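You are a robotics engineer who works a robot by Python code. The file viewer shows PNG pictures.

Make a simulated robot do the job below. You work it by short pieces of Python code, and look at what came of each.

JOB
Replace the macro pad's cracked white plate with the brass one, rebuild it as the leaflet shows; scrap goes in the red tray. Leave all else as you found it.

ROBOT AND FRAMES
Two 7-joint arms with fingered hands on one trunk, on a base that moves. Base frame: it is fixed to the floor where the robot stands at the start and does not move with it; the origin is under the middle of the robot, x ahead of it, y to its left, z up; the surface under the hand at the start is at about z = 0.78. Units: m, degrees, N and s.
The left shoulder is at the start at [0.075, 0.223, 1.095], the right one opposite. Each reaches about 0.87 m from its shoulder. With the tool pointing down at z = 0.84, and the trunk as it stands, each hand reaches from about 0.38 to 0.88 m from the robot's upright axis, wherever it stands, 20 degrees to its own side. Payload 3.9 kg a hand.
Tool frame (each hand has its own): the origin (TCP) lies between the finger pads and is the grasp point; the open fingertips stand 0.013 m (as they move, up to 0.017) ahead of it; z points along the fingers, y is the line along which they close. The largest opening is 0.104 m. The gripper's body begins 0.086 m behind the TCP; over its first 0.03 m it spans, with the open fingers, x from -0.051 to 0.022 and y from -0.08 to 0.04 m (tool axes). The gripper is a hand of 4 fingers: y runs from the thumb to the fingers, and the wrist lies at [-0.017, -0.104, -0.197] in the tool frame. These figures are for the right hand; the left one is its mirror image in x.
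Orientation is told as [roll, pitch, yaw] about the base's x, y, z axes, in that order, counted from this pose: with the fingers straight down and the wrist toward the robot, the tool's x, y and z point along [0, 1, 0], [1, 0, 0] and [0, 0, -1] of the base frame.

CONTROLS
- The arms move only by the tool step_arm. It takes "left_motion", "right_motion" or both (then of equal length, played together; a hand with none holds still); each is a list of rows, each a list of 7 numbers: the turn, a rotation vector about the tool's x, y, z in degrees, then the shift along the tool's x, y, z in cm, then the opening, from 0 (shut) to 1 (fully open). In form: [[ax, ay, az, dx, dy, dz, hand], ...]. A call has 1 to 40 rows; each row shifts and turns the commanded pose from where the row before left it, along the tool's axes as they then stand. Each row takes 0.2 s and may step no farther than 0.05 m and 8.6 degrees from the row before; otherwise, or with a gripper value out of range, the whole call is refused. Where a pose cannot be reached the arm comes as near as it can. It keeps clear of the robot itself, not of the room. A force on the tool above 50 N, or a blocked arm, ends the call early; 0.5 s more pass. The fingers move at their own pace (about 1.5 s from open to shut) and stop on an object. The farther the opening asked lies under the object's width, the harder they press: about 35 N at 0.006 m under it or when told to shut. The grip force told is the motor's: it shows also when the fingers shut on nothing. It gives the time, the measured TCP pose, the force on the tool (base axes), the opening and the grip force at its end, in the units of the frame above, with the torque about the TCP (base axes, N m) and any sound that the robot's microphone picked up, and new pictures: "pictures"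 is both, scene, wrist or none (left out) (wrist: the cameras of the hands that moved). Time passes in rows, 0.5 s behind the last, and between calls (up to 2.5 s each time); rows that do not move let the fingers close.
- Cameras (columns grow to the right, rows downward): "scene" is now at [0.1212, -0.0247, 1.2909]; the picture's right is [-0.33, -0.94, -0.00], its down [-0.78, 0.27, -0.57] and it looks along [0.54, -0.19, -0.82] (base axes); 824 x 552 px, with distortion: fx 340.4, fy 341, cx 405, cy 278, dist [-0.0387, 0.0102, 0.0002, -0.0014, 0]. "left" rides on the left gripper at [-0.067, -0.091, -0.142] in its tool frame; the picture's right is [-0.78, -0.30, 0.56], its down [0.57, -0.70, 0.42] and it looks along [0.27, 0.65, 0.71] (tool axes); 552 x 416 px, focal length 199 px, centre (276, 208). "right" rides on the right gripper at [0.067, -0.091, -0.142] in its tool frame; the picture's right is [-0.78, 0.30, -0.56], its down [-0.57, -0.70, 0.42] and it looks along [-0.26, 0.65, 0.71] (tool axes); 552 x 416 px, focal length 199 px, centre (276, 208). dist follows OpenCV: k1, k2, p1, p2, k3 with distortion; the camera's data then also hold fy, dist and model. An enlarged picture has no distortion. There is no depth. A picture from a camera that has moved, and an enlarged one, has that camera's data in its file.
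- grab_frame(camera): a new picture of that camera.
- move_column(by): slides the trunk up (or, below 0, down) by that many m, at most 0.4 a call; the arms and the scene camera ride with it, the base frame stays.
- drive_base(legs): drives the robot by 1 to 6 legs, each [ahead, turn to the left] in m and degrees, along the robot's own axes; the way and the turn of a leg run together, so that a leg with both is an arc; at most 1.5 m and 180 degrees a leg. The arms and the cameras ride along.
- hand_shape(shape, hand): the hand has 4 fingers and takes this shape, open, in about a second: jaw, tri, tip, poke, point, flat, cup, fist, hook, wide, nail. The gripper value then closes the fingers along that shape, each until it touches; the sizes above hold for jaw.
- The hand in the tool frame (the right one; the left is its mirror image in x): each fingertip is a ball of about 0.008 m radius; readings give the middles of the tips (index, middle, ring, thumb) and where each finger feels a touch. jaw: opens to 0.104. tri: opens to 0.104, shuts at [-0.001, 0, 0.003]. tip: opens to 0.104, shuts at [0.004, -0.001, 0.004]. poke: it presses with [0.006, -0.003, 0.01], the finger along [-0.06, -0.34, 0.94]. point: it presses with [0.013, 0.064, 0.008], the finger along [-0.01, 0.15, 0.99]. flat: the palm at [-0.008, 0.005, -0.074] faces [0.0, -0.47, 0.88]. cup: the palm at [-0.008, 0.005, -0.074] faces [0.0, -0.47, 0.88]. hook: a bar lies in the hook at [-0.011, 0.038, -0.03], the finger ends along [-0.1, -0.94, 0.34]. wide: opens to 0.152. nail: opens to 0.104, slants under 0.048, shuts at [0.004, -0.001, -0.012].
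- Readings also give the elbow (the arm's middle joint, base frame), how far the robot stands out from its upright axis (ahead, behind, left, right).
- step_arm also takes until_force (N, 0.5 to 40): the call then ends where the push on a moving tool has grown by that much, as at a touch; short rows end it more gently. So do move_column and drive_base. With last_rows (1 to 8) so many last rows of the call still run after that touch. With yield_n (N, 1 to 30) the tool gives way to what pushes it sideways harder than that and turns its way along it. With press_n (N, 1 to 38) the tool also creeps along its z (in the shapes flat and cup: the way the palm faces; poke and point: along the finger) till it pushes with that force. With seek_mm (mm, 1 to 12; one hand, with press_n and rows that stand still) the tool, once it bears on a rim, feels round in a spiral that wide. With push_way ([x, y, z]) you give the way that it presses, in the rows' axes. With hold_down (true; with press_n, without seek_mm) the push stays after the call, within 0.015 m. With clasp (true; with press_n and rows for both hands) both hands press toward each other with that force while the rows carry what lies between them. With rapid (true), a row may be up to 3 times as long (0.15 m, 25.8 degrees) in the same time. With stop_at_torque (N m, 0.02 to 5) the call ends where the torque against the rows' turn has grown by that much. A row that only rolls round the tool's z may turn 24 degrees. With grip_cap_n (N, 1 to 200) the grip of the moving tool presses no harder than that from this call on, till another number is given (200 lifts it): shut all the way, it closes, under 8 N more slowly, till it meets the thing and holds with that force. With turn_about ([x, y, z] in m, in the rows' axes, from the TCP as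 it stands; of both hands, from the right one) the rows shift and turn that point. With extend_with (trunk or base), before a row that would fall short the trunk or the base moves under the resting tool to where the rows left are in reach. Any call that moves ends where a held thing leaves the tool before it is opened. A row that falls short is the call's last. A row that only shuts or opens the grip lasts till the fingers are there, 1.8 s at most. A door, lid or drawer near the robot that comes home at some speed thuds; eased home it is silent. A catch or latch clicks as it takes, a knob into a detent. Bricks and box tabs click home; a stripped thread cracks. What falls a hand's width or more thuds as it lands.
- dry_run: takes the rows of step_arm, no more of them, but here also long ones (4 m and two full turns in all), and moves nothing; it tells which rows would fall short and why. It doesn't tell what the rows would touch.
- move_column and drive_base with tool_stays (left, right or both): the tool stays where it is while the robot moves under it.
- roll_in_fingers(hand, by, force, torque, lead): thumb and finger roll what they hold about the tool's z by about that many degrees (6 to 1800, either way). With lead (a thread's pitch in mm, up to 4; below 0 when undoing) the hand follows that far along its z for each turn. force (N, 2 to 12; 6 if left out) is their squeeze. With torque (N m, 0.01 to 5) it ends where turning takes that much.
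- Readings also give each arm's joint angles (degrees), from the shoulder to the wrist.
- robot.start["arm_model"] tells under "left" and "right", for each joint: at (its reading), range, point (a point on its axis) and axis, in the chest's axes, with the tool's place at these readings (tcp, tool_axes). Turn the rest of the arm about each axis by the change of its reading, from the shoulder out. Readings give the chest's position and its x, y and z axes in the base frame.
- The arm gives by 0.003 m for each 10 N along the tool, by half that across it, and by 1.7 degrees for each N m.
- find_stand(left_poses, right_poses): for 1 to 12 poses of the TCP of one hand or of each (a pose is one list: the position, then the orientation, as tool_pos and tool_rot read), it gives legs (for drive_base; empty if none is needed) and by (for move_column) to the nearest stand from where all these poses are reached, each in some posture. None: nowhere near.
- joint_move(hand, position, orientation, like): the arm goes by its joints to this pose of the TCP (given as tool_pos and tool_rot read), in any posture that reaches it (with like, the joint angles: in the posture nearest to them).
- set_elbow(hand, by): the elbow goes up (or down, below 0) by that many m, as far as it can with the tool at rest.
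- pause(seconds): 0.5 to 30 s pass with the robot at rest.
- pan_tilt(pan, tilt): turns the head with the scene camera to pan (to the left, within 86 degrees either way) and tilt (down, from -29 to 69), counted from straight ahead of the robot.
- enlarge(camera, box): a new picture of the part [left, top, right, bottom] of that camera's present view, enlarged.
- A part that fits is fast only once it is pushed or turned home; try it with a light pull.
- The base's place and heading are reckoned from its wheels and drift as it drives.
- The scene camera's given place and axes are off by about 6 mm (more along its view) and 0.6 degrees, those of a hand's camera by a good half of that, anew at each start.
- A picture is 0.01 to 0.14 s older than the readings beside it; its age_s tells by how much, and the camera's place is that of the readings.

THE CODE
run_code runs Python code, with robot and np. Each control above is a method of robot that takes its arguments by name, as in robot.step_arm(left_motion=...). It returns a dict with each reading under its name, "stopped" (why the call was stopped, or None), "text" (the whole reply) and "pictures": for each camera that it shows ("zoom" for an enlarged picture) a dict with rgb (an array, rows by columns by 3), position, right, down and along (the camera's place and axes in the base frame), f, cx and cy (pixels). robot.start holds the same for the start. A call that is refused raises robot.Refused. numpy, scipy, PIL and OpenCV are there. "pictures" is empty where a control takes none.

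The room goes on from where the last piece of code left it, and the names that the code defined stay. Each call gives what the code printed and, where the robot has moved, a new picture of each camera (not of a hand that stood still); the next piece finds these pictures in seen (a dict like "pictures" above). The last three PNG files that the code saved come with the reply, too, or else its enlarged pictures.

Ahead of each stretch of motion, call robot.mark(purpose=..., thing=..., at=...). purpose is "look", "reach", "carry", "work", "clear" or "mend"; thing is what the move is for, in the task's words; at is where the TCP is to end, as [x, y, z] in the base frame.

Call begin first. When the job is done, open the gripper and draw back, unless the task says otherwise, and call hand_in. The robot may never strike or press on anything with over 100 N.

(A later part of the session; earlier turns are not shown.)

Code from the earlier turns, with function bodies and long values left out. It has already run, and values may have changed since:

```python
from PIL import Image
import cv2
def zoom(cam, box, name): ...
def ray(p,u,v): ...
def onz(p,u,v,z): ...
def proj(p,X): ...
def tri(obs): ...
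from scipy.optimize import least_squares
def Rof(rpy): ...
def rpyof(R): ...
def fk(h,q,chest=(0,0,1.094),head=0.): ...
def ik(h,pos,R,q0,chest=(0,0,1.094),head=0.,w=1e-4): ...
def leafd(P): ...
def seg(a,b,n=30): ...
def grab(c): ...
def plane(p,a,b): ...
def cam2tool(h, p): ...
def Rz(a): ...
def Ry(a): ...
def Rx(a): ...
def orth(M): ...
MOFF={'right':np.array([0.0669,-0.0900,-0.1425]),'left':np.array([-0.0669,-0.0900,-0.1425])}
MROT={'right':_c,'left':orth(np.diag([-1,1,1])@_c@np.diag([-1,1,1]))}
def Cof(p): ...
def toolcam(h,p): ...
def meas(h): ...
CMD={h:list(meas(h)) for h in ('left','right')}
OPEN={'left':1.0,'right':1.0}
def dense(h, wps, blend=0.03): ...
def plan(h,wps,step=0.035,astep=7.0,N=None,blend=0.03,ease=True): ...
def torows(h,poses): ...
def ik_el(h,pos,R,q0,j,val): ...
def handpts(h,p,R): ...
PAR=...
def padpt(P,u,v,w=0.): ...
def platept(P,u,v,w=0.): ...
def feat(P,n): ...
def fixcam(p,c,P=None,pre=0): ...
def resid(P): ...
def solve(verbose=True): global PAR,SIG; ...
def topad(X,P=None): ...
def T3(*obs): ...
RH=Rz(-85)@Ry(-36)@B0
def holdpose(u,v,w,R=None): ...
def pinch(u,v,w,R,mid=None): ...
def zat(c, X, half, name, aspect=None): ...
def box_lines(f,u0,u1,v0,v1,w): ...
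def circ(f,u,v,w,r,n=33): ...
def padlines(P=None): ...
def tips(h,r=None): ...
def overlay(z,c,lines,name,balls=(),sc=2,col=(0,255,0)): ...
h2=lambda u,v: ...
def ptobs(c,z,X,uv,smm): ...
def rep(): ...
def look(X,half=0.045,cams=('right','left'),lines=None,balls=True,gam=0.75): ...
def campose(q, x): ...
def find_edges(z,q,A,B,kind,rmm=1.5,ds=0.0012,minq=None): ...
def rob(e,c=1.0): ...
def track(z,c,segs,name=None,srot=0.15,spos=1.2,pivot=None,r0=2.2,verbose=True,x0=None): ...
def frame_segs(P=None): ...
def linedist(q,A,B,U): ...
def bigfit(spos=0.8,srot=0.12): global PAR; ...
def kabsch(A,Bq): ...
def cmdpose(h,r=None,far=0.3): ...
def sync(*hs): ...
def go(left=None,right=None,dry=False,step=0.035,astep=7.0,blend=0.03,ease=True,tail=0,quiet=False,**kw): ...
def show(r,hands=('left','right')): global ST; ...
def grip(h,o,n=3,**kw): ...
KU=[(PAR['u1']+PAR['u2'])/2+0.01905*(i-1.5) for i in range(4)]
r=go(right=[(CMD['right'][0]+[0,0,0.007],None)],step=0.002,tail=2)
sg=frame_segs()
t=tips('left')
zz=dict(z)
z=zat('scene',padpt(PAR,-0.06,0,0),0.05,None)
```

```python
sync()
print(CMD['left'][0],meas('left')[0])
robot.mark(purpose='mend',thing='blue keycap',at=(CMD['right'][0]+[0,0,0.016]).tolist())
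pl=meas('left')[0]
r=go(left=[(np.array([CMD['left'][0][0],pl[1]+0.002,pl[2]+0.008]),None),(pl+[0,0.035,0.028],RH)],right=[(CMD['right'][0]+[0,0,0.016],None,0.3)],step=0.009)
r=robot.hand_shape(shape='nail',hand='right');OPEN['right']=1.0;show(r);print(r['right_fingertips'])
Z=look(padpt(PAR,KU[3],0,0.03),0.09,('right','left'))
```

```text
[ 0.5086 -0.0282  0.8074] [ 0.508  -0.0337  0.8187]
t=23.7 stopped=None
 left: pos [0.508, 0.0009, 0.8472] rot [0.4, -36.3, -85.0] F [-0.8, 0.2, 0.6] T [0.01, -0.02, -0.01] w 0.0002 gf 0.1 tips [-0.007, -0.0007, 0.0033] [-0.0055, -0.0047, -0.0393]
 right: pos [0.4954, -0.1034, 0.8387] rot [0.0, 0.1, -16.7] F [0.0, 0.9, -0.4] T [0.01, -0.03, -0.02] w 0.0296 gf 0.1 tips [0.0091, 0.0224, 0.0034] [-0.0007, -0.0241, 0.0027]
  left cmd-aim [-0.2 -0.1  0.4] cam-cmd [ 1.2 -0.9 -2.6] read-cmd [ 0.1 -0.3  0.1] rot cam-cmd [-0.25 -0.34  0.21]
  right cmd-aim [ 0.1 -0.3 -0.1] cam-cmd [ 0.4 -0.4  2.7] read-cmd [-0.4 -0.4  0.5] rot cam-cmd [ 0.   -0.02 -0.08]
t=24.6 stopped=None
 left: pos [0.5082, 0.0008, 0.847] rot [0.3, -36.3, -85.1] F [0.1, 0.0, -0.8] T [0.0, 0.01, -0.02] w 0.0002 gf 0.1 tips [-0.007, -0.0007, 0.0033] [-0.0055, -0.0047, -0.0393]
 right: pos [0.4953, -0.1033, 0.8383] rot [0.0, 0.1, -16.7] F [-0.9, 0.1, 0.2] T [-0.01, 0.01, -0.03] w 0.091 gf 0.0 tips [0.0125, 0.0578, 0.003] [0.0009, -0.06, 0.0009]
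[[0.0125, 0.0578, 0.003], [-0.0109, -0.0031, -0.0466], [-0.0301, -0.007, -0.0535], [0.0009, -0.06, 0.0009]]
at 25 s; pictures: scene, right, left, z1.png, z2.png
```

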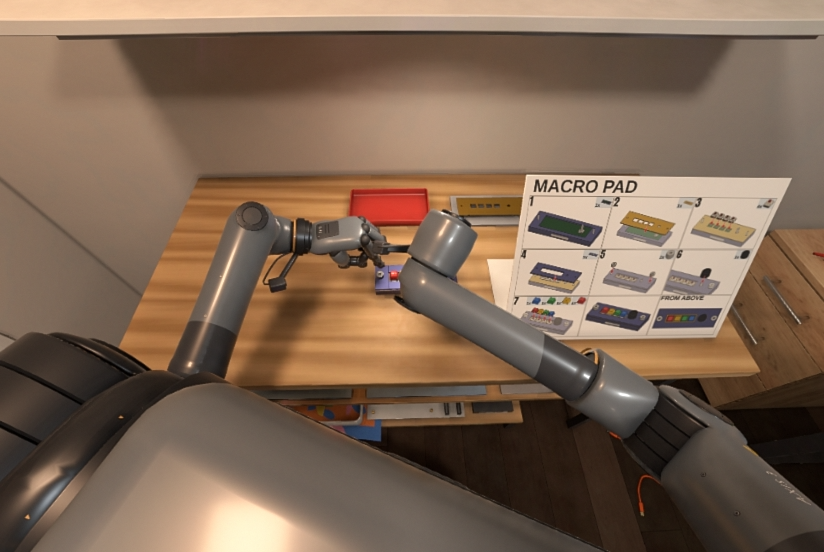

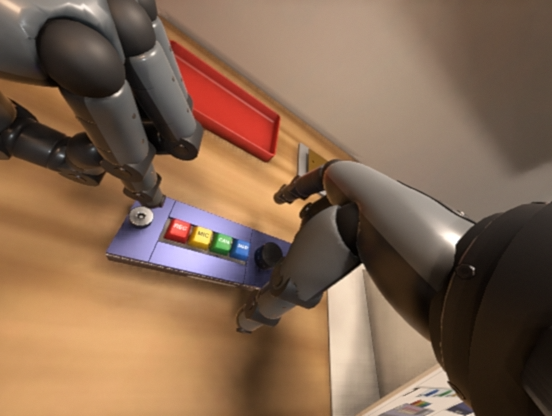

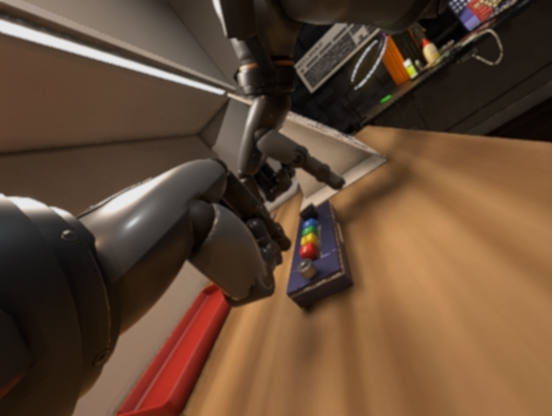

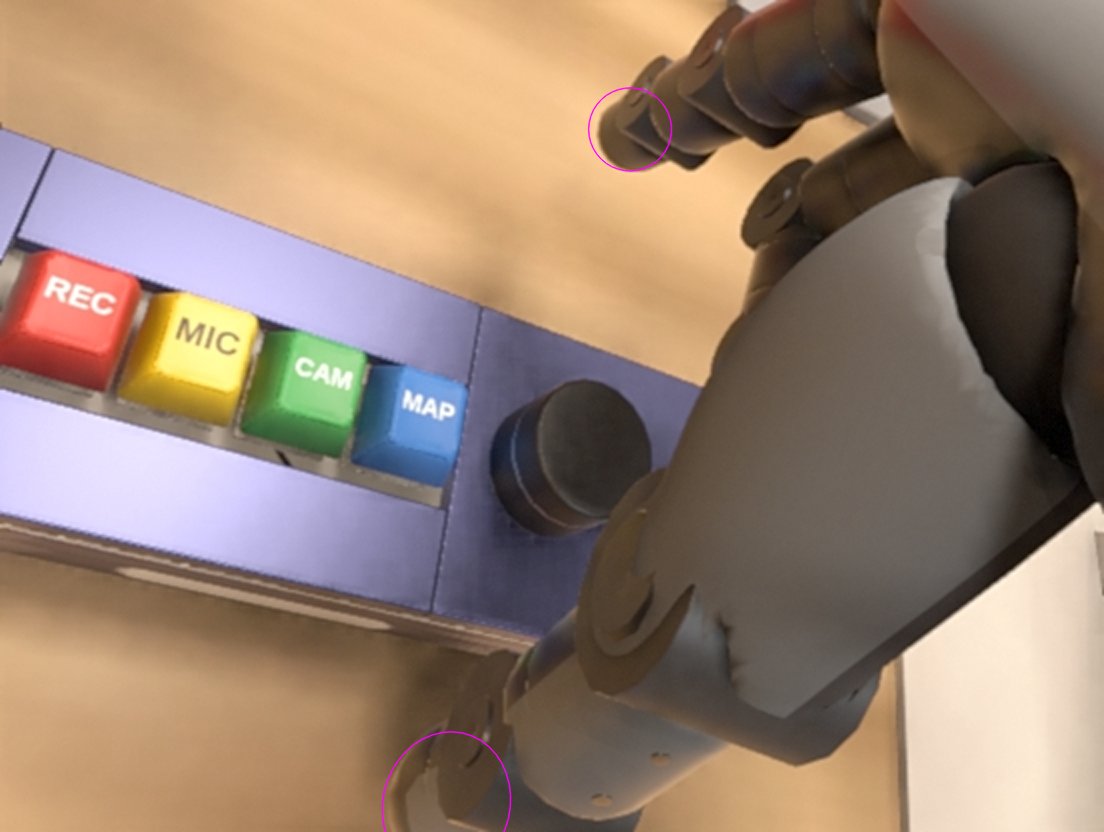

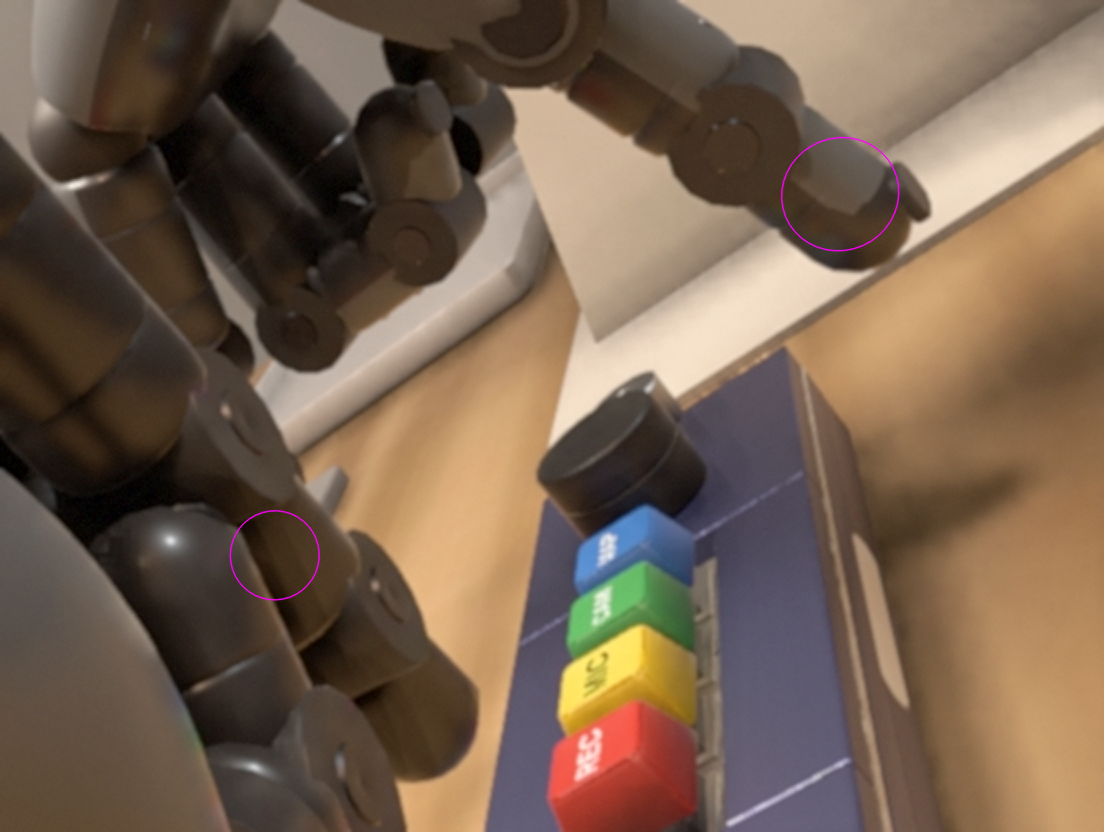

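```python
def fused(h,p=None):
    p=p or grab(h);pc,Rc=toolcam(h,p);pr=np.array(ST[h+'_tool_pos']);Rr=Rof(ST[h+'_tool_rot'])
    F=np.array(ST.get(h+'_mean force',ST[h+'_wrist_force']))
    w=(0.4,0.42,0.18) if np.linalg.norm(F)<2.2 and np.linalg.norm(CMD[h][0]-pr)<0.003 else (0,0.7,0.3)
    return w[0]*CMD[h][0]+w[1]*pr+w[2]*pc, orth(w[0]*0.6*CMD[h][1]+w[1]*Rr+(w[2]+0.4*w[0])*Rc)
def setpose(z,h,pose):
    p,R=pose;C=R@MROT[h];z=dict(z);z.update(position=p+R@MOFF[h],right=C[:,0],down=C[:,1],along=C[:,2],tool=(p.copy(),R.copy()));return z
def zat(c,X,half,name=None):
    p=grab(c)
    if c!='scene': pose=fused(c,p);p=setpose(p,c,pose)
    q=fixcam(p,c);uv=proj(q,X)[0];d=(np.asarray(X)-q['position'])@q['along']
    H,Wd=p['rgb'].shape[:2];hw=half*p['f']/d;hh=hw*H/Wd
    box=[uv[0]-hw,uv[1]-hh,uv[0]+hw,uv[1]+hh]
    dx=max(0,-box[0])-max(0,box[2]-Wd);dy=max(0,-box[1])-max(0,box[3]-H)
    box=[max(0,int(round(box[0]+dx))),max(0,int(round(box[1]+dy))),min(Wd,int(round(box[2]+dx))),min(H,int(round(box[3]+dy)))]
    z=robot.enlarge(camera=c,box=box)['pictures']['zoom']
    if c!='scene': z=setpose(z,c,pose)
    z['cam']=c
    if name: Image.fromarray(z['rgb']).save(name)
    return z
def tips(h,r=None):
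    r=r or ST;p,R=fused(h);return p+np.array(r[h+'_fingertips'])@R.T
def regpad(views,segf,names=None,r0=2.5,keys=('cx','cy','yaw'),update=True,prior=(5,5,3),spos=0.6,srot=0.12):
    # views: list of (zoom, segment ids)
    P=dict(PAR);sc=np.array([1. if 'yaw' in k else 0.001 for k in keys]);n=len(keys);x=np.zeros(n+6*len(views));p0=np.array([PAR[k] for k in keys]);piv=np.array([PAR['cx'],PAR['cy'],PAR['zt']])
    def un(x):
        P=dict(PAR);P.update(zip(keys,p0+x[:n]*sc));qs=[]
        for j,(z,ids) in enumerate(views):
            q=fixcam(z,z['cam']);q['pivot']=piv;qs.append(campose(q,x[n+6*j:n+6*j+6]))
        return P,qs
    for rmm in (r0,1.2,0.7):
        P,qs=un(x);sg=segf(P);D=[]
        for j,(z,ids) in enumerate(views):
            for i in (range(len(sg)) if ids is None else ids):
                l=find_edges(z,qs[j],*sg[i],rmm)
                if len(l)>=5: D.append((j,i,np.array([e[1] for e in l]),np.array([e[3] for e in l])))
        def f(x,rep=False):
            P,qs=un(x);sg=segf(P);r=[x[:n]/np.array(prior)];o=[[] for v in views]
            for j in range(len(views)): d=x[n+6*j:n+6*j+6];r.append(np.r_[d[:3]/spos,d[3:]/srot])
            for j,i,U,ppm in D:
                e=linedist(qs[j],sg[i][0],sg[i][1],U)/ppm;r.append(rob(e/0.15)/np.sqrt(len(U)/2)*min(1,len(U)/10));o[j].append(f'{i}({len(U)}):{e.mean():.2f}')
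            if rep:
                for j in range(len(views)): print(' ',views[j][0]['cam'],x[n+6*j:n+6*j+6].round(2),' '.join(o[j]))
            return np.concatenate(r)
        x=least_squares(f,x).x
    f(x,True);P,qs=un(x);print(' fit',{k:round(P[k]/s,2) for k,s in zip(keys,sc)},'change',x[:n].round(2))
    if update: PAR.update({k:P[k] for k in keys})
    if names:
        sg=segf(P)
        for j,nm in enumerate(names):
            z=views[j][0];s=1 if z['cam']=='scene' else 2
            im=cv2.resize(z['rgb'],None,fx=s,fy=s,interpolation=cv2.INTER_CUBIC).copy()
            for A,B,k in sg: cv2.polylines(im,[np.round((proj(qs[j],np.array([A,B]))*s-0.5)*16).astype(np.int32)],False,(0,255,0),1,cv2.LINE_AA,4)
            for jj,i,U,ppm in D:
                if jj==j:
                    for u in U: cv2.circle(im,tuple(np.round((u*s-0.5)*16).astype(int).tolist()),18,(255,0,0),-1,cv2.LINE_AA,4)
            Image.fromarray(im).save(nm)
    return P,qs
zr=zat('right',padpt(PAR,-0.03,0,0),0.09,'z1.png');zl=zat('left',padpt(PAR,-0.04,0,0),0.06,'z2.png');zs=zat('scene',padpt(PAR,-0.06,0,0),0.05,'z3.png')
```

```text
at 28 s; pictures: z1.png, z2.png, z3.png
```

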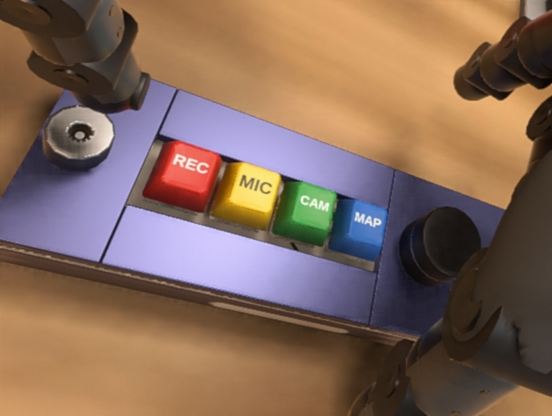

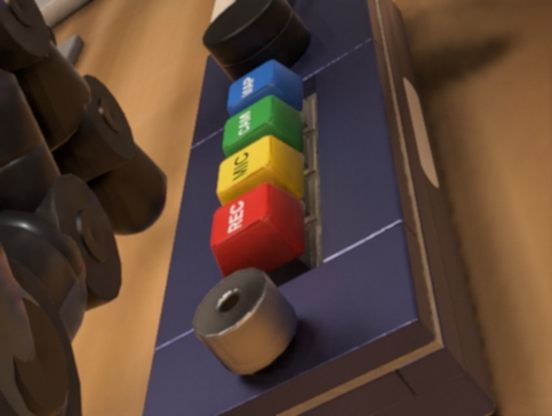

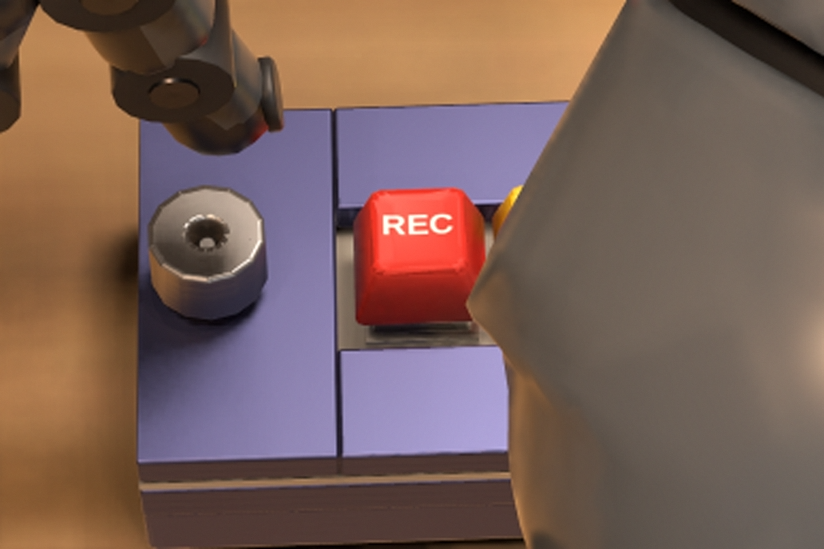

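```python
def coarse(z,ob):
    q=fixcam(z,z['cam']);n=list(ob)
    def f(x):
        P=dict(PAR);P.update(cx=x[0]/1000,cy=x[1]/1000,yaw=x[2]);return (proj(q,np.array([feat(P,k) for k in n]))-np.array([ob[k] for k in n])).ravel()
    x=least_squares(f,[PAR['cx']*1000,PAR['cy']*1000,PAR['yaw']]).x;PAR.update(cx=x[0]/1000,cy=x[1]/1000,yaw=x[2]);print(x)
coarse(zr,dict(BLs=(177,90),FLs=(103,263),BRs=(394,170),FRs=(369,327)))
P,qs=regpad([(zr,(0,1,2,4,5,6,7,8,10)),(zl,(0,2,4,5,6,8,10)),(zs,(0,1,2,4,5,8,10))],frame_segs,['z1.png','z2.png','z3.png'])
P,qs=regpad([(zr,(0,1,2,4,5,6,7,8,10)),(zl,(0,2,4,5,6,8,10)),(zs,(0,1,2,4,5,8,10))],frame_segs,keys=('cx','cy','yaw','zt'),prior=(5,5,3,3),update=False)
```

```text
[497.3189 -71.961   -1.8217]
  right [ 0.01 -0.3  -0.04  0.03 -0.01 -0.  ] 0(97):-0.00 1(92):-0.15 2(24):0.03 4(14):-0.03 5(14):-0.03 6(14):-0.00 7(14):0.03 8(62):0.04 10(112):0.09
  left [ 0.24  0.39 -1.29 -0.02 -0.03  0.03] 0(133):0.03 2(18):-0.01 4(14):0.02 5(9):-0.04 6(14):0.05 8(34):-0.34 10(119):0.13
  scene [-0.25 -0.09 -0.22 -0.02  0.03 -0.03] 0(38):-0.09 1(48):-0.04 2(43):0.05 4(14):0.01 5(14):-0.04 8(23):0.13 10(44):-0.01
 fit {'cx': np.float64(497.54), 'cy': np.float64(-71.99), 'yaw': np.float64(-1.81)} change [ 0.22 -0.03  0.01]
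  right [-0.11 -0.24  0.65  0.03 -0.01  0.01] 0(97):0.01 1(92):-0.16 2(24):0.05 4(14):-0.03 5(14):-0.02 6(14):-0.02 7(14):0.01 8(62):0.04 10(111):0.08
  left [ 0.18  0.25 -0.65 -0.03 -0.04  0.03] 0(133):0.06 2(18):0.00 4(14):0.02 5(9):-0.03 6(14):0.03 8(35):-0.34 10(119):0.10
  scene [-0.07 -0.01 -0.03  0.    0.01 -0.04] 0(38):-0.04 1(48):-0.04 2(43):0.07 4(14):-0.00 5(14):-0.04 8(23):0.06 10(43):0.01
 fit {'cx': np.float64(497.4), 'cy': np.float64(-71.92), 'yaw': np.float64(-1.79), 'zt': np.float64(803.87)} change [-0.13  0.07  0.02  0.75]
at 28 s; pictures: z1.png, z2.png, z3.png
```

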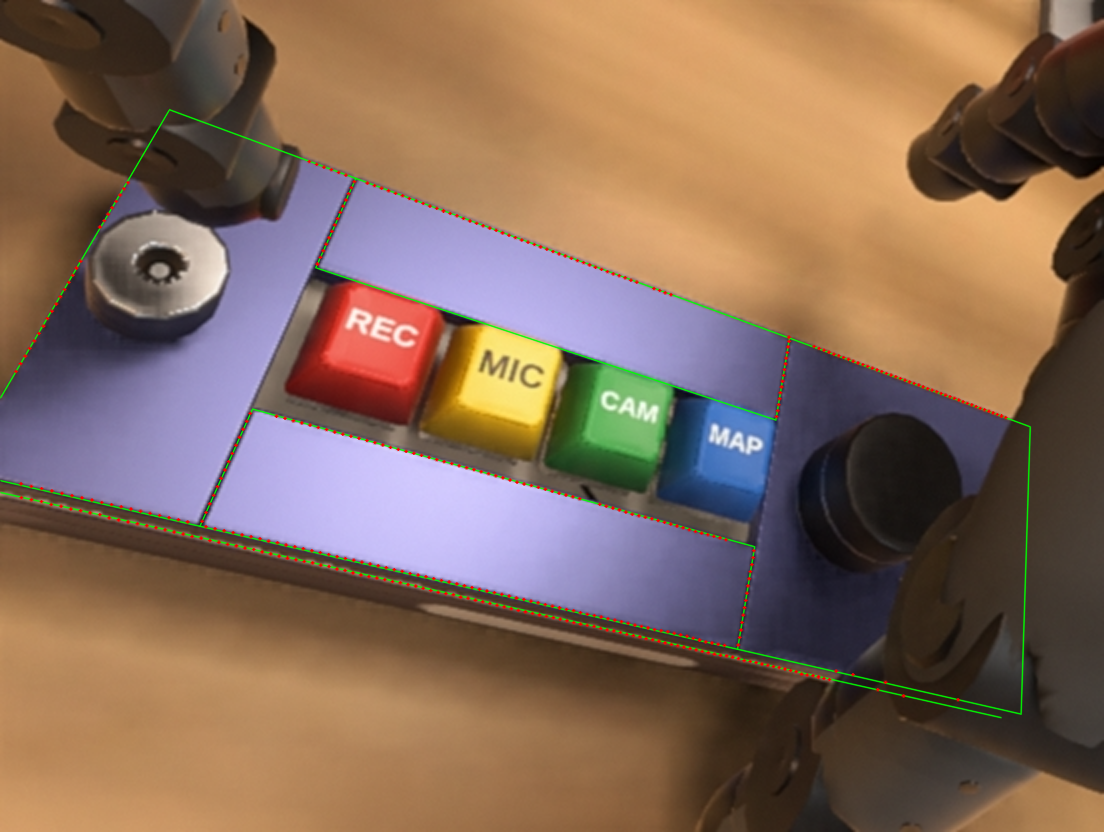

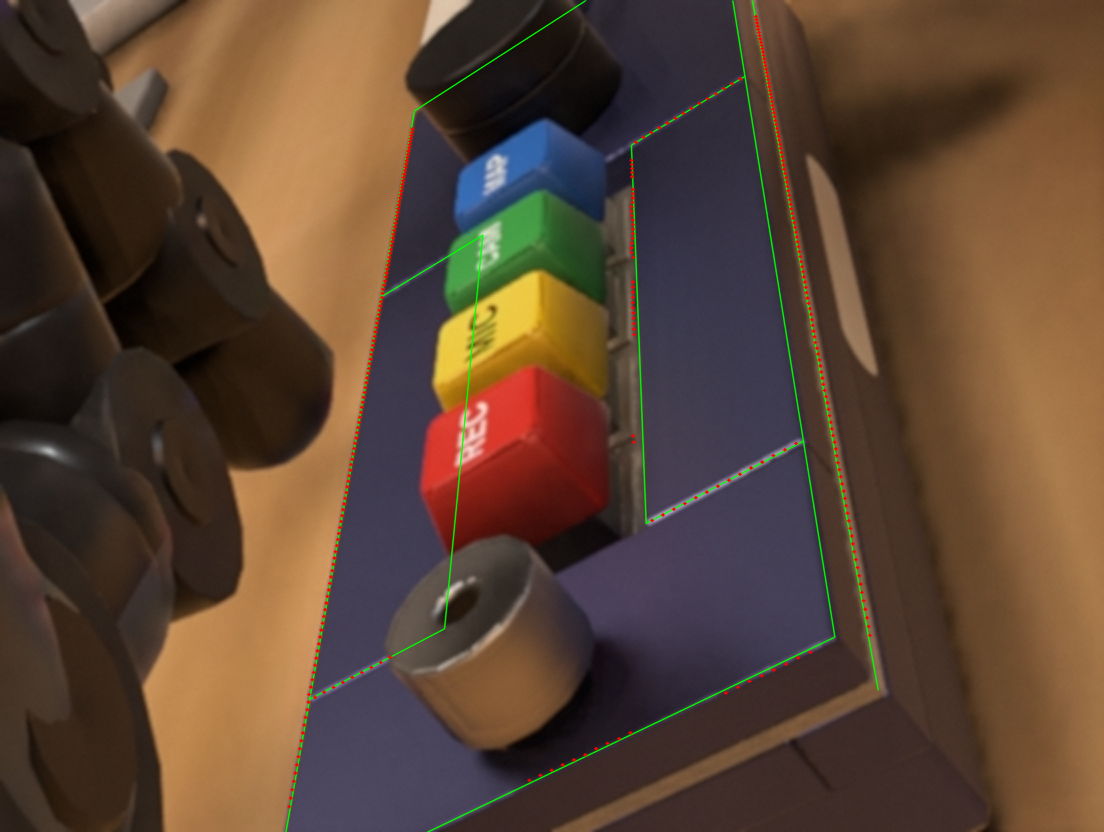

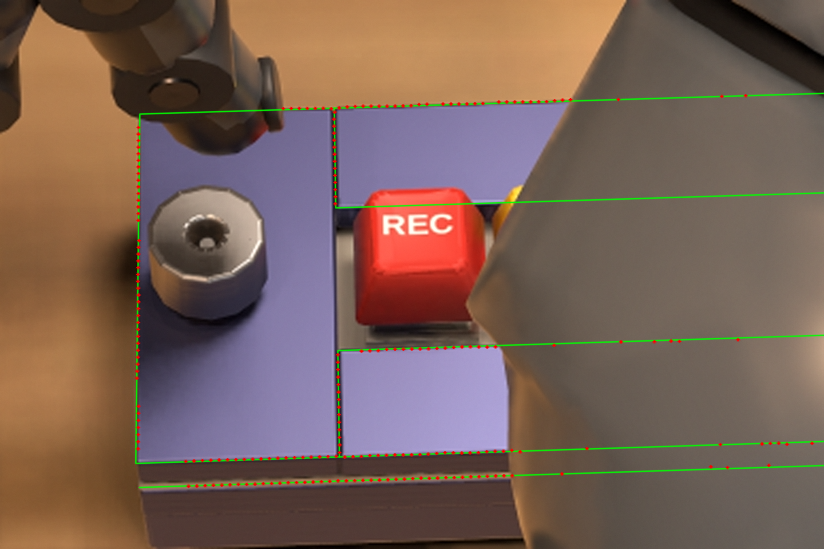

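```python
PAR['zt']=0.8039;PAR['cx']=0.4974
RK=Rof([0,0,PAR['yaw']-14])
sync()
G=pinch(KU[3],0,0.022,RK)
robot.mark(purpose='reach',thing='blue keycap',at=G.tolist())
r=go(right=[(G+[0,0,0.006],RK,0.45),(G,RK,0.29)],step=0.01,tail=2,grip_cap_n=5)
print(r['right_fingertips'],topad(tips('right')[0]),topad(tips('right')[3]))
Z=look(padpt(PAR,KU[3],0,0.02),0.05,('right','left'),gam=0.6)
```

```text
t=33.0 stopped=None
 right: pos [0.4974, -0.0883, 0.8288] rot [-0.2, 0.1, -15.7] F [0.0, 0.2, -0.7] T [-0.04, 0.02, -0.02] w 0.0293 gf 0.0 tips [0.0093, 0.02, -0.0129] [-0.0004, -0.0233, -0.0134]
 extra {'left_mean force': [-0.09, 0.24, 0.0], 'right_mean force': [-0.11, 0.05, 0.07]}
  right cmd-aim [ 0.1  0.4 -0.1] cam-cmd [-0.7  0.2  0.9] read-cmd [ 0.6 -0.2 -0.3] rot cam-cmd [-0.12  0.15  0.11]
[[0.0093, 0.02, -0.0129], [-0.0108, -0.0037, -0.0465], [-0.03, -0.007, -0.0548], [-0.0004, -0.0233, -0.0134]] [11.9115 21.731  38.0698] [ 10.9243 -22.6302  38.652 ]
at 33 s; pictures: scene, right, z1.png, z2.png
```

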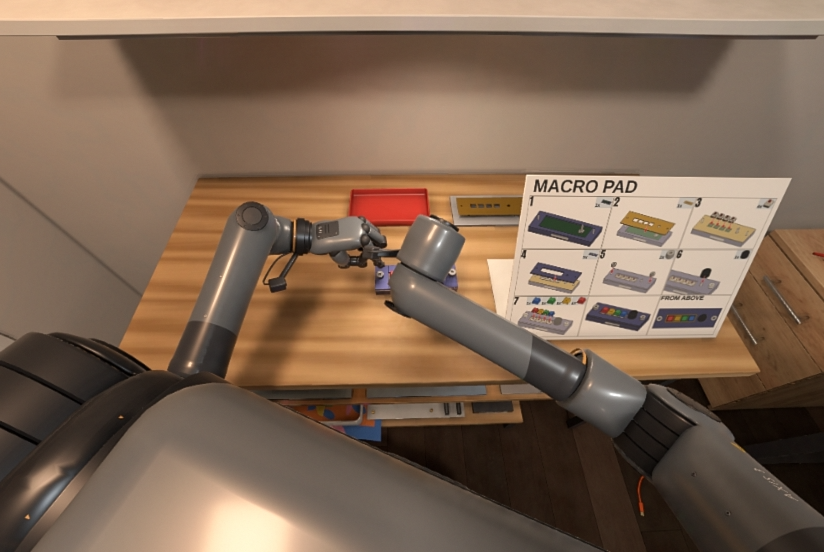

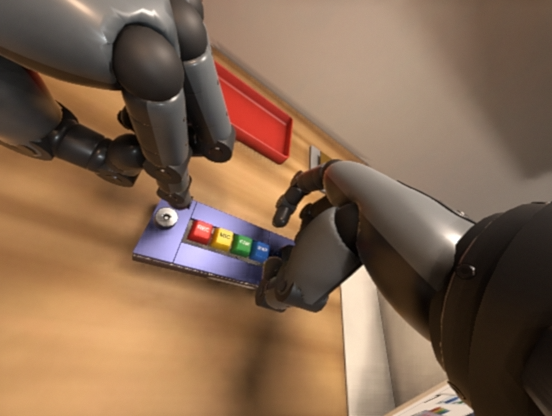

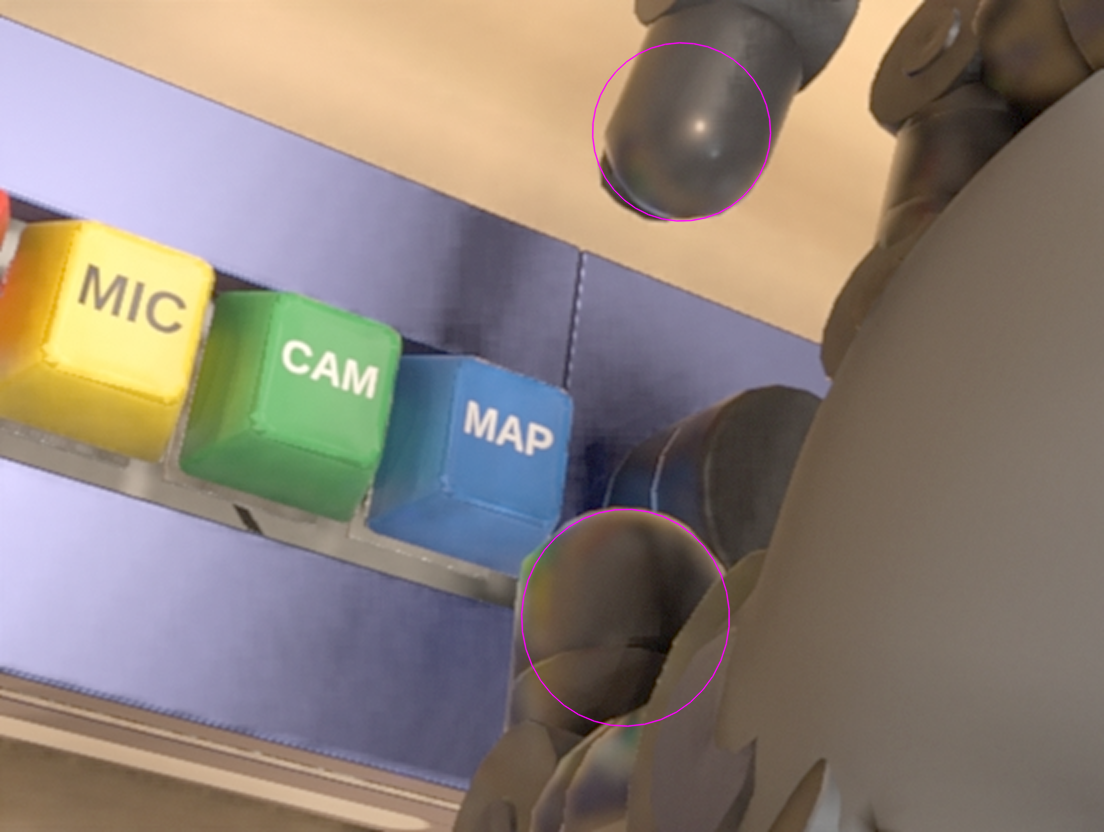

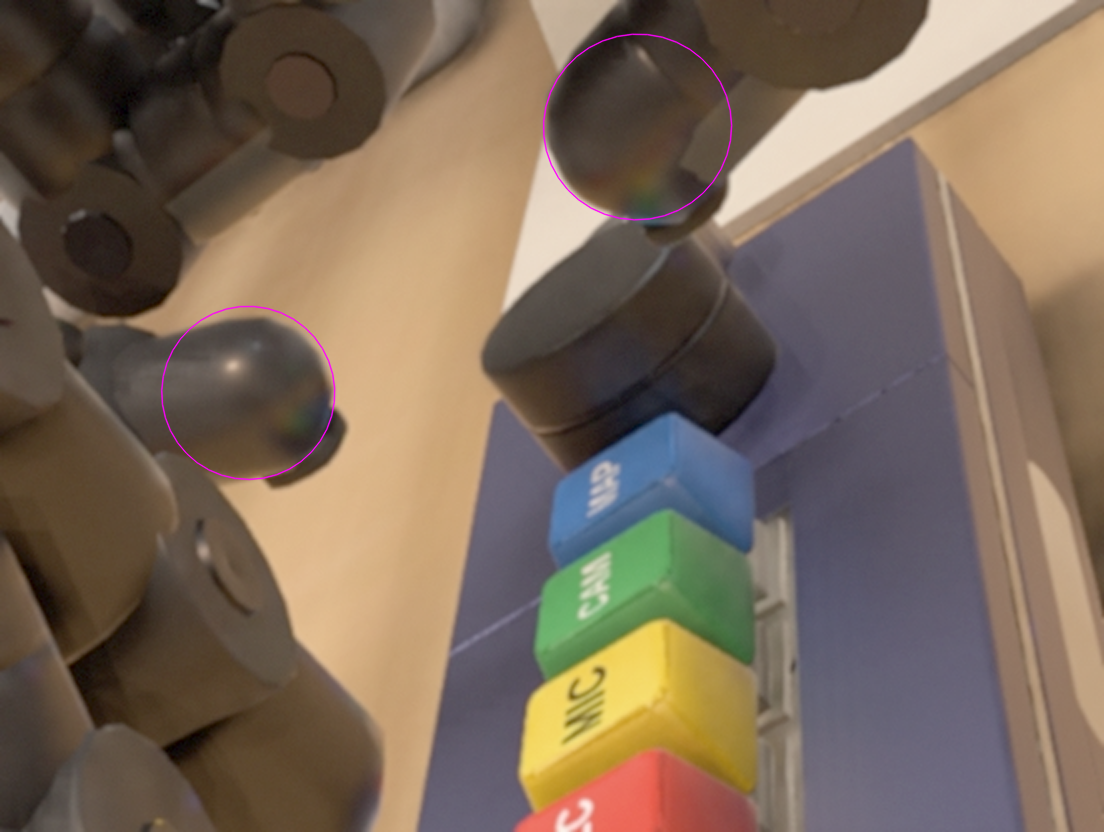

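```python
MIDN=np.array([0.0042,-0.0014,-0.0128])
G=pinch(KU[3],0,0.006,RK,MIDN)
robot.mark(purpose='reach',thing='blue keycap',at=(G+[0,0,0.003]).tolist())
r=go(right=[(G+[0,0,0.008],RK,0.27)],step=0.012)
r=go(right=[(G,RK)],step=0.0012,ease=False,until_force=2.0)
print(topad(tips('right')[0]),topad(tips('right')[3]))
Z=look(padpt(PAR,KU[3],0,0.008),0.04,('right','left'),gam=0.6)
```

```text
t=34.1 stopped=None
 right: pos [0.4982, -0.0899, 0.8047] rot [-0.2, 0.1, -15.7] F [-0.1, -0.2, 0.9] T [-0.01, 0.0, 0.0] w 0.0276 gf 0.0 tips [0.0086, 0.0211, -0.012] [0.0001, -0.0221, -0.0126]
  right cmd-aim [-0.3  0.2 -0.3] cam-cmd [ 0.4 -0.3  0.3] read-cmd [ 1.3 -1.  -0.1] rot cam-cmd [-0.18  0.07  0.13]
t=35.6 stopped=stopped in row 5 (right hand): the force on the tool changed by as much as was asked; the commanded pose now lies on the row's line, as far along as the tool got
 right: pos [0.4974, -0.0895, 0.8025] rot [-0.2, 0.0, -15.7] F [-0.1, 0.4, 0.9] T [0.03, -0.01, 0.0] w 0.0275 gf 0.1 tips [0.0099, 0.0211, -0.0103] [0.0001, -0.0221, -0.0126]
 extra {'right_touch': [None, [-0.0124, 0.0093, -0.0218], None, None], 'stopped in row 5 (right hand)': "the force on the tool changed by as much as was asked; the commanded pose now lies on the row's line, as far along as the tool got"}
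  right cmd-aim [-0.4 -0.3  5.2] cam-cmd [ 0.8 -0.3 -1.2] read-cmd [ 0.6 -0.1  0.2] rot cam-cmd [-0.21  0.04  0.11]
[12.9259 23.214   8.5333] [ 12.0494 -21.0725  10.8811]
at 36 s; pictures: scene, right, z1.png, z2.png
```

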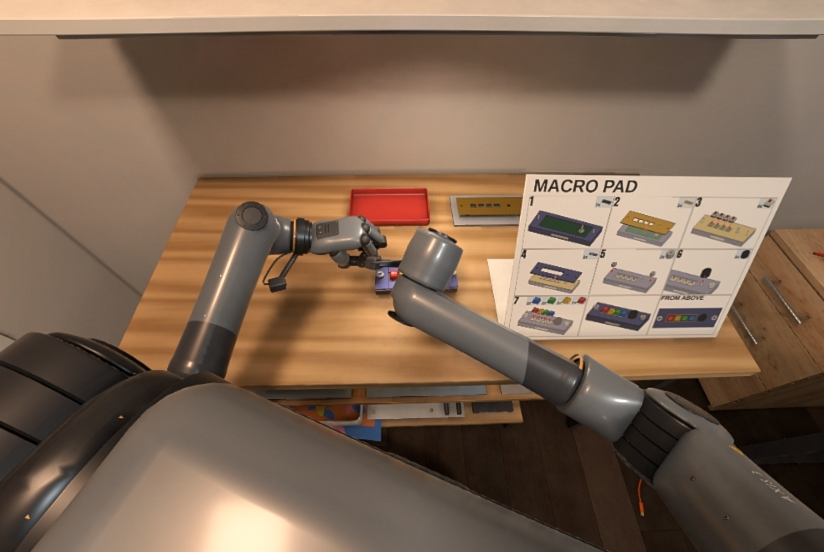

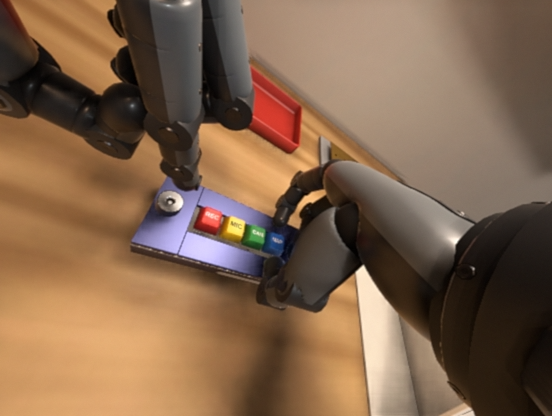

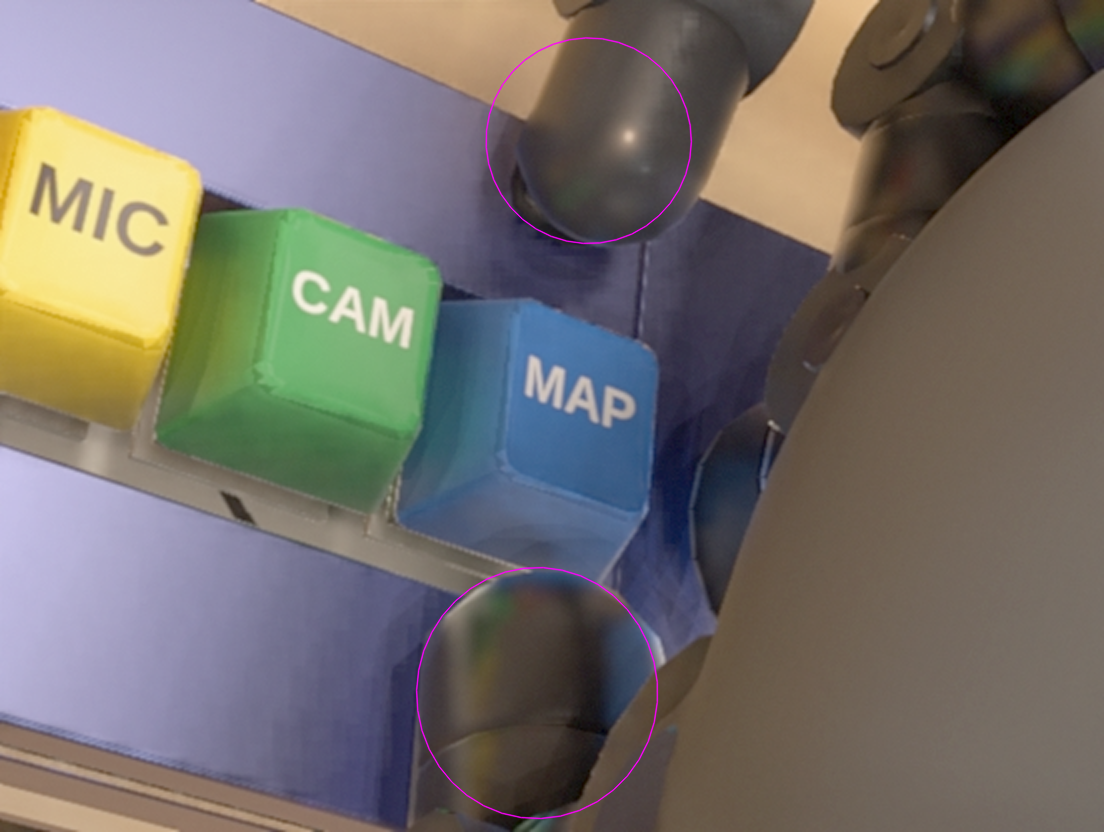

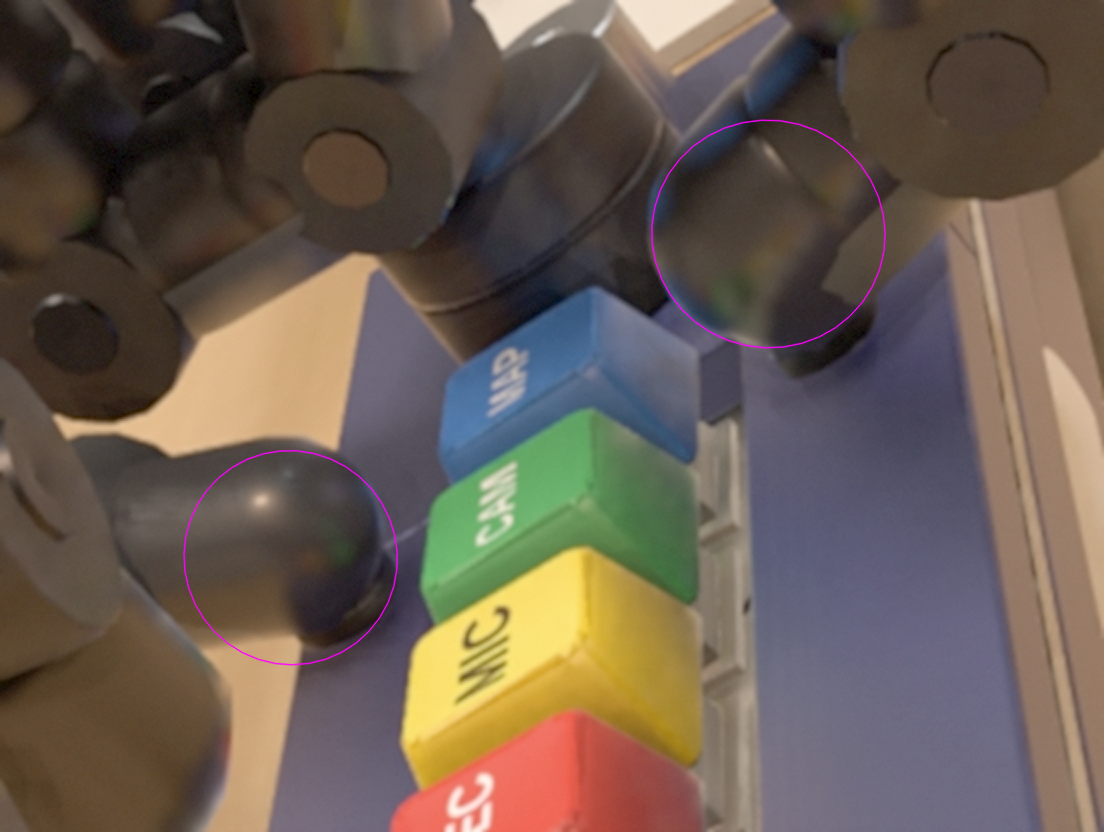

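```python
def reg_view(z,segs,**k):
    x,q,Es=track(z,z['cam'],segs,pivot=padpt(PAR,0,0),**k);return q
def corr(z,x):
    q=fixcam(z,z['cam']);q['pivot']=padpt(PAR,0,0);return campose(q,x)
sg=frame_segs()
zr=zat('right',padpt(PAR,-0.03,0,0),0.08);xr,_,_=track(zr,'right',[sg[i] for i in (0,1,2,4,5,8,10)],pivot=padpt(PAR,0,0),spos=0.7)
zl=zat('left',padpt(PAR,-0.04,0,0),0.06);xl,_,_=track(zl,'left',[sg[i] for i in (0,2,4,5,8,10)],pivot=padpt(PAR,0,0),spos=0.7)
qr_,ql_=corr(Z[0],xr),corr(Z[1],xl)
for n,a,b in [('green bot FL',(158,437),(697,600)),('green top FL',(263,377),(586,497)),('blue bot FL',(396,513),(695,461)),('blue top FL',(505,463),(591,368)),('green top FR',(416,436),(594,410)),('green top BL',(290,210),(428,580)),('index',(614,146),(290,532)),('thumb',(540,690),(764,230))]:
    X,e=tri([(qr_,a[0]/2,a[1]/2),(ql_,b[0]/2,b[1]/2)]);print(n,topad(X).round(2),e,'tool',(fused('right')[1].T@(X-fused('right')[0])*1000).round(1))
print(np.array(KU)*1000)
```

```text
right shift [0.06 0.63 0.39] +- [0.15 0.06 0.33] turn [0.   0.02 0.04] | 62:0.06 74:0.07 46:-0.13 14:0.04 14:0.05 47:-0.03 83:-0.06
left shift [ 0.2  -0.08 -0.69] +- [0.18 0.42 0.26] turn [-0.01 -0.05  0.02] | 116:-0.07 33:0.14 14:-0.08 9:-0.05 37:0.25 104:-0.10
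green bot FL [-14.78  -8.63   1.76] [0.13, 0.13] tool [ 29.2 -16.5  -3.6]
green top FL [-11.91  -6.21  10.68] [0.13, 0.13] tool [ 26.9 -13.4 -12.5]
blue bot FL [ 3.89 -8.53  1.97] [0.32, 0.32] tool [ 11.1 -11.9  -3.7]
blue top FL [ 7.33 -5.98 10.49] [0.13, 0.13] tool [  8.3  -8.6 -12.2]
green top FR [-0.02 -6.52 10.71] [0.18, 0.18] tool [ 15.3 -10.9 -12.5]
green top BL [-12.67   5.8   11.7 ] [0.08, 0.08] tool [ 30.5  -2.  -13.5]
index [14.41 23.07  9.21] [0.39, 0.39] tool [  8.4  21.3 -11. ]
thumb [ 12.05 -20.75  10.61] [0.11, 0.11] tool [  0.2 -21.8 -12.3]
[-44.4764 -25.4264  -6.3764  12.6736]
at 36 s; pictures: 329_zoom.png, 331_zoom.png
```

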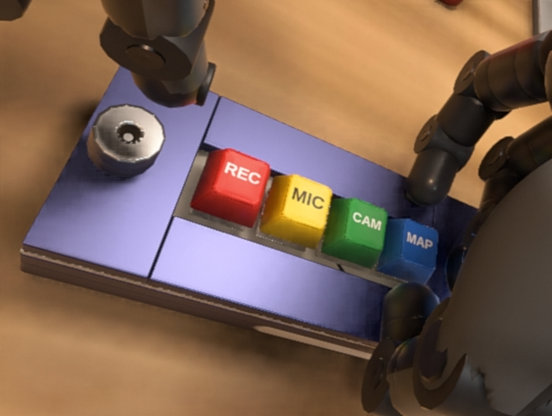

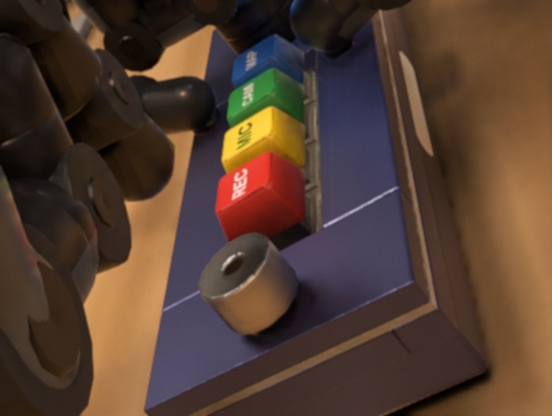

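```python
MIDN=np.array([0.0043,-0.0004,-0.012])
G=pinch(PAR['uk'],0,0.0115,RK,MIDN)
robot.mark(purpose='reach',thing='knob',at=G.tolist())
p0=CMD['right'][0]
r=go(right=[(p0+[0,-0.002,0.005],RK,0.35),(G+[0,0.002,0.004],RK),(G,RK)],step=0.01,blend=0.004)
print(topad(tips('right')[0]),topad(tips('right')[3]))
r=grip('right',0.0,6,grip_cap_n=12)
print(topad(tips('right')[0]),topad(tips('right')[3]))
Z=look(padpt(PAR,PAR['uk'],0,0.01),0.04,('right','left'),gam=0.6)
```

```text
t=37.1 stopped=None
 right: pos [0.4955, -0.1174, 0.8015] rot [-0.2, 0.1, -15.7] F [-0.5, -0.4, 0.0] T [0.0, -0.02, -0.02] w 0.0349 gf 0.1 tips [0.0089, 0.0255, -0.0113] [0.0002, -0.0259, -0.0129]
  right cmd-aim [0.3 0.3 0. ] cam-cmd [-0.4 -0.7  0.2] read-cmd [-0.1  0.3 -1.9] rot cam-cmd [-0.08  0.19  0.11]
[43.2041 26.437  10.0009] [ 39.2688 -25.5433  11.6665]
t=39.2 stopped=None
 right: pos [0.4962, -0.1189, 0.8025] rot [-0.2, 0.1, -15.7] F [0.4, -0.5, 0.2] T [0.01, 0.06, -0.02] w 0.019 gf 5.7 tips [0.0088, 0.015, -0.0114] [-0.0002, -0.0202, -0.0128]
 extra {'left_mean force': [0.06, 0.19, 0.0], 'right_mean force': [0.42, -0.3, 0.13], 'right_touch': [[0.0095, 0.0104, -0.011], None, None, [0.0011, -0.0141, -0.0134]]}
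[41.303  16.7539 10.4793] [ 41.5513 -19.5751  11.943 ]
at 39 s; pictures: scene, right, z1.png, z2.png
```

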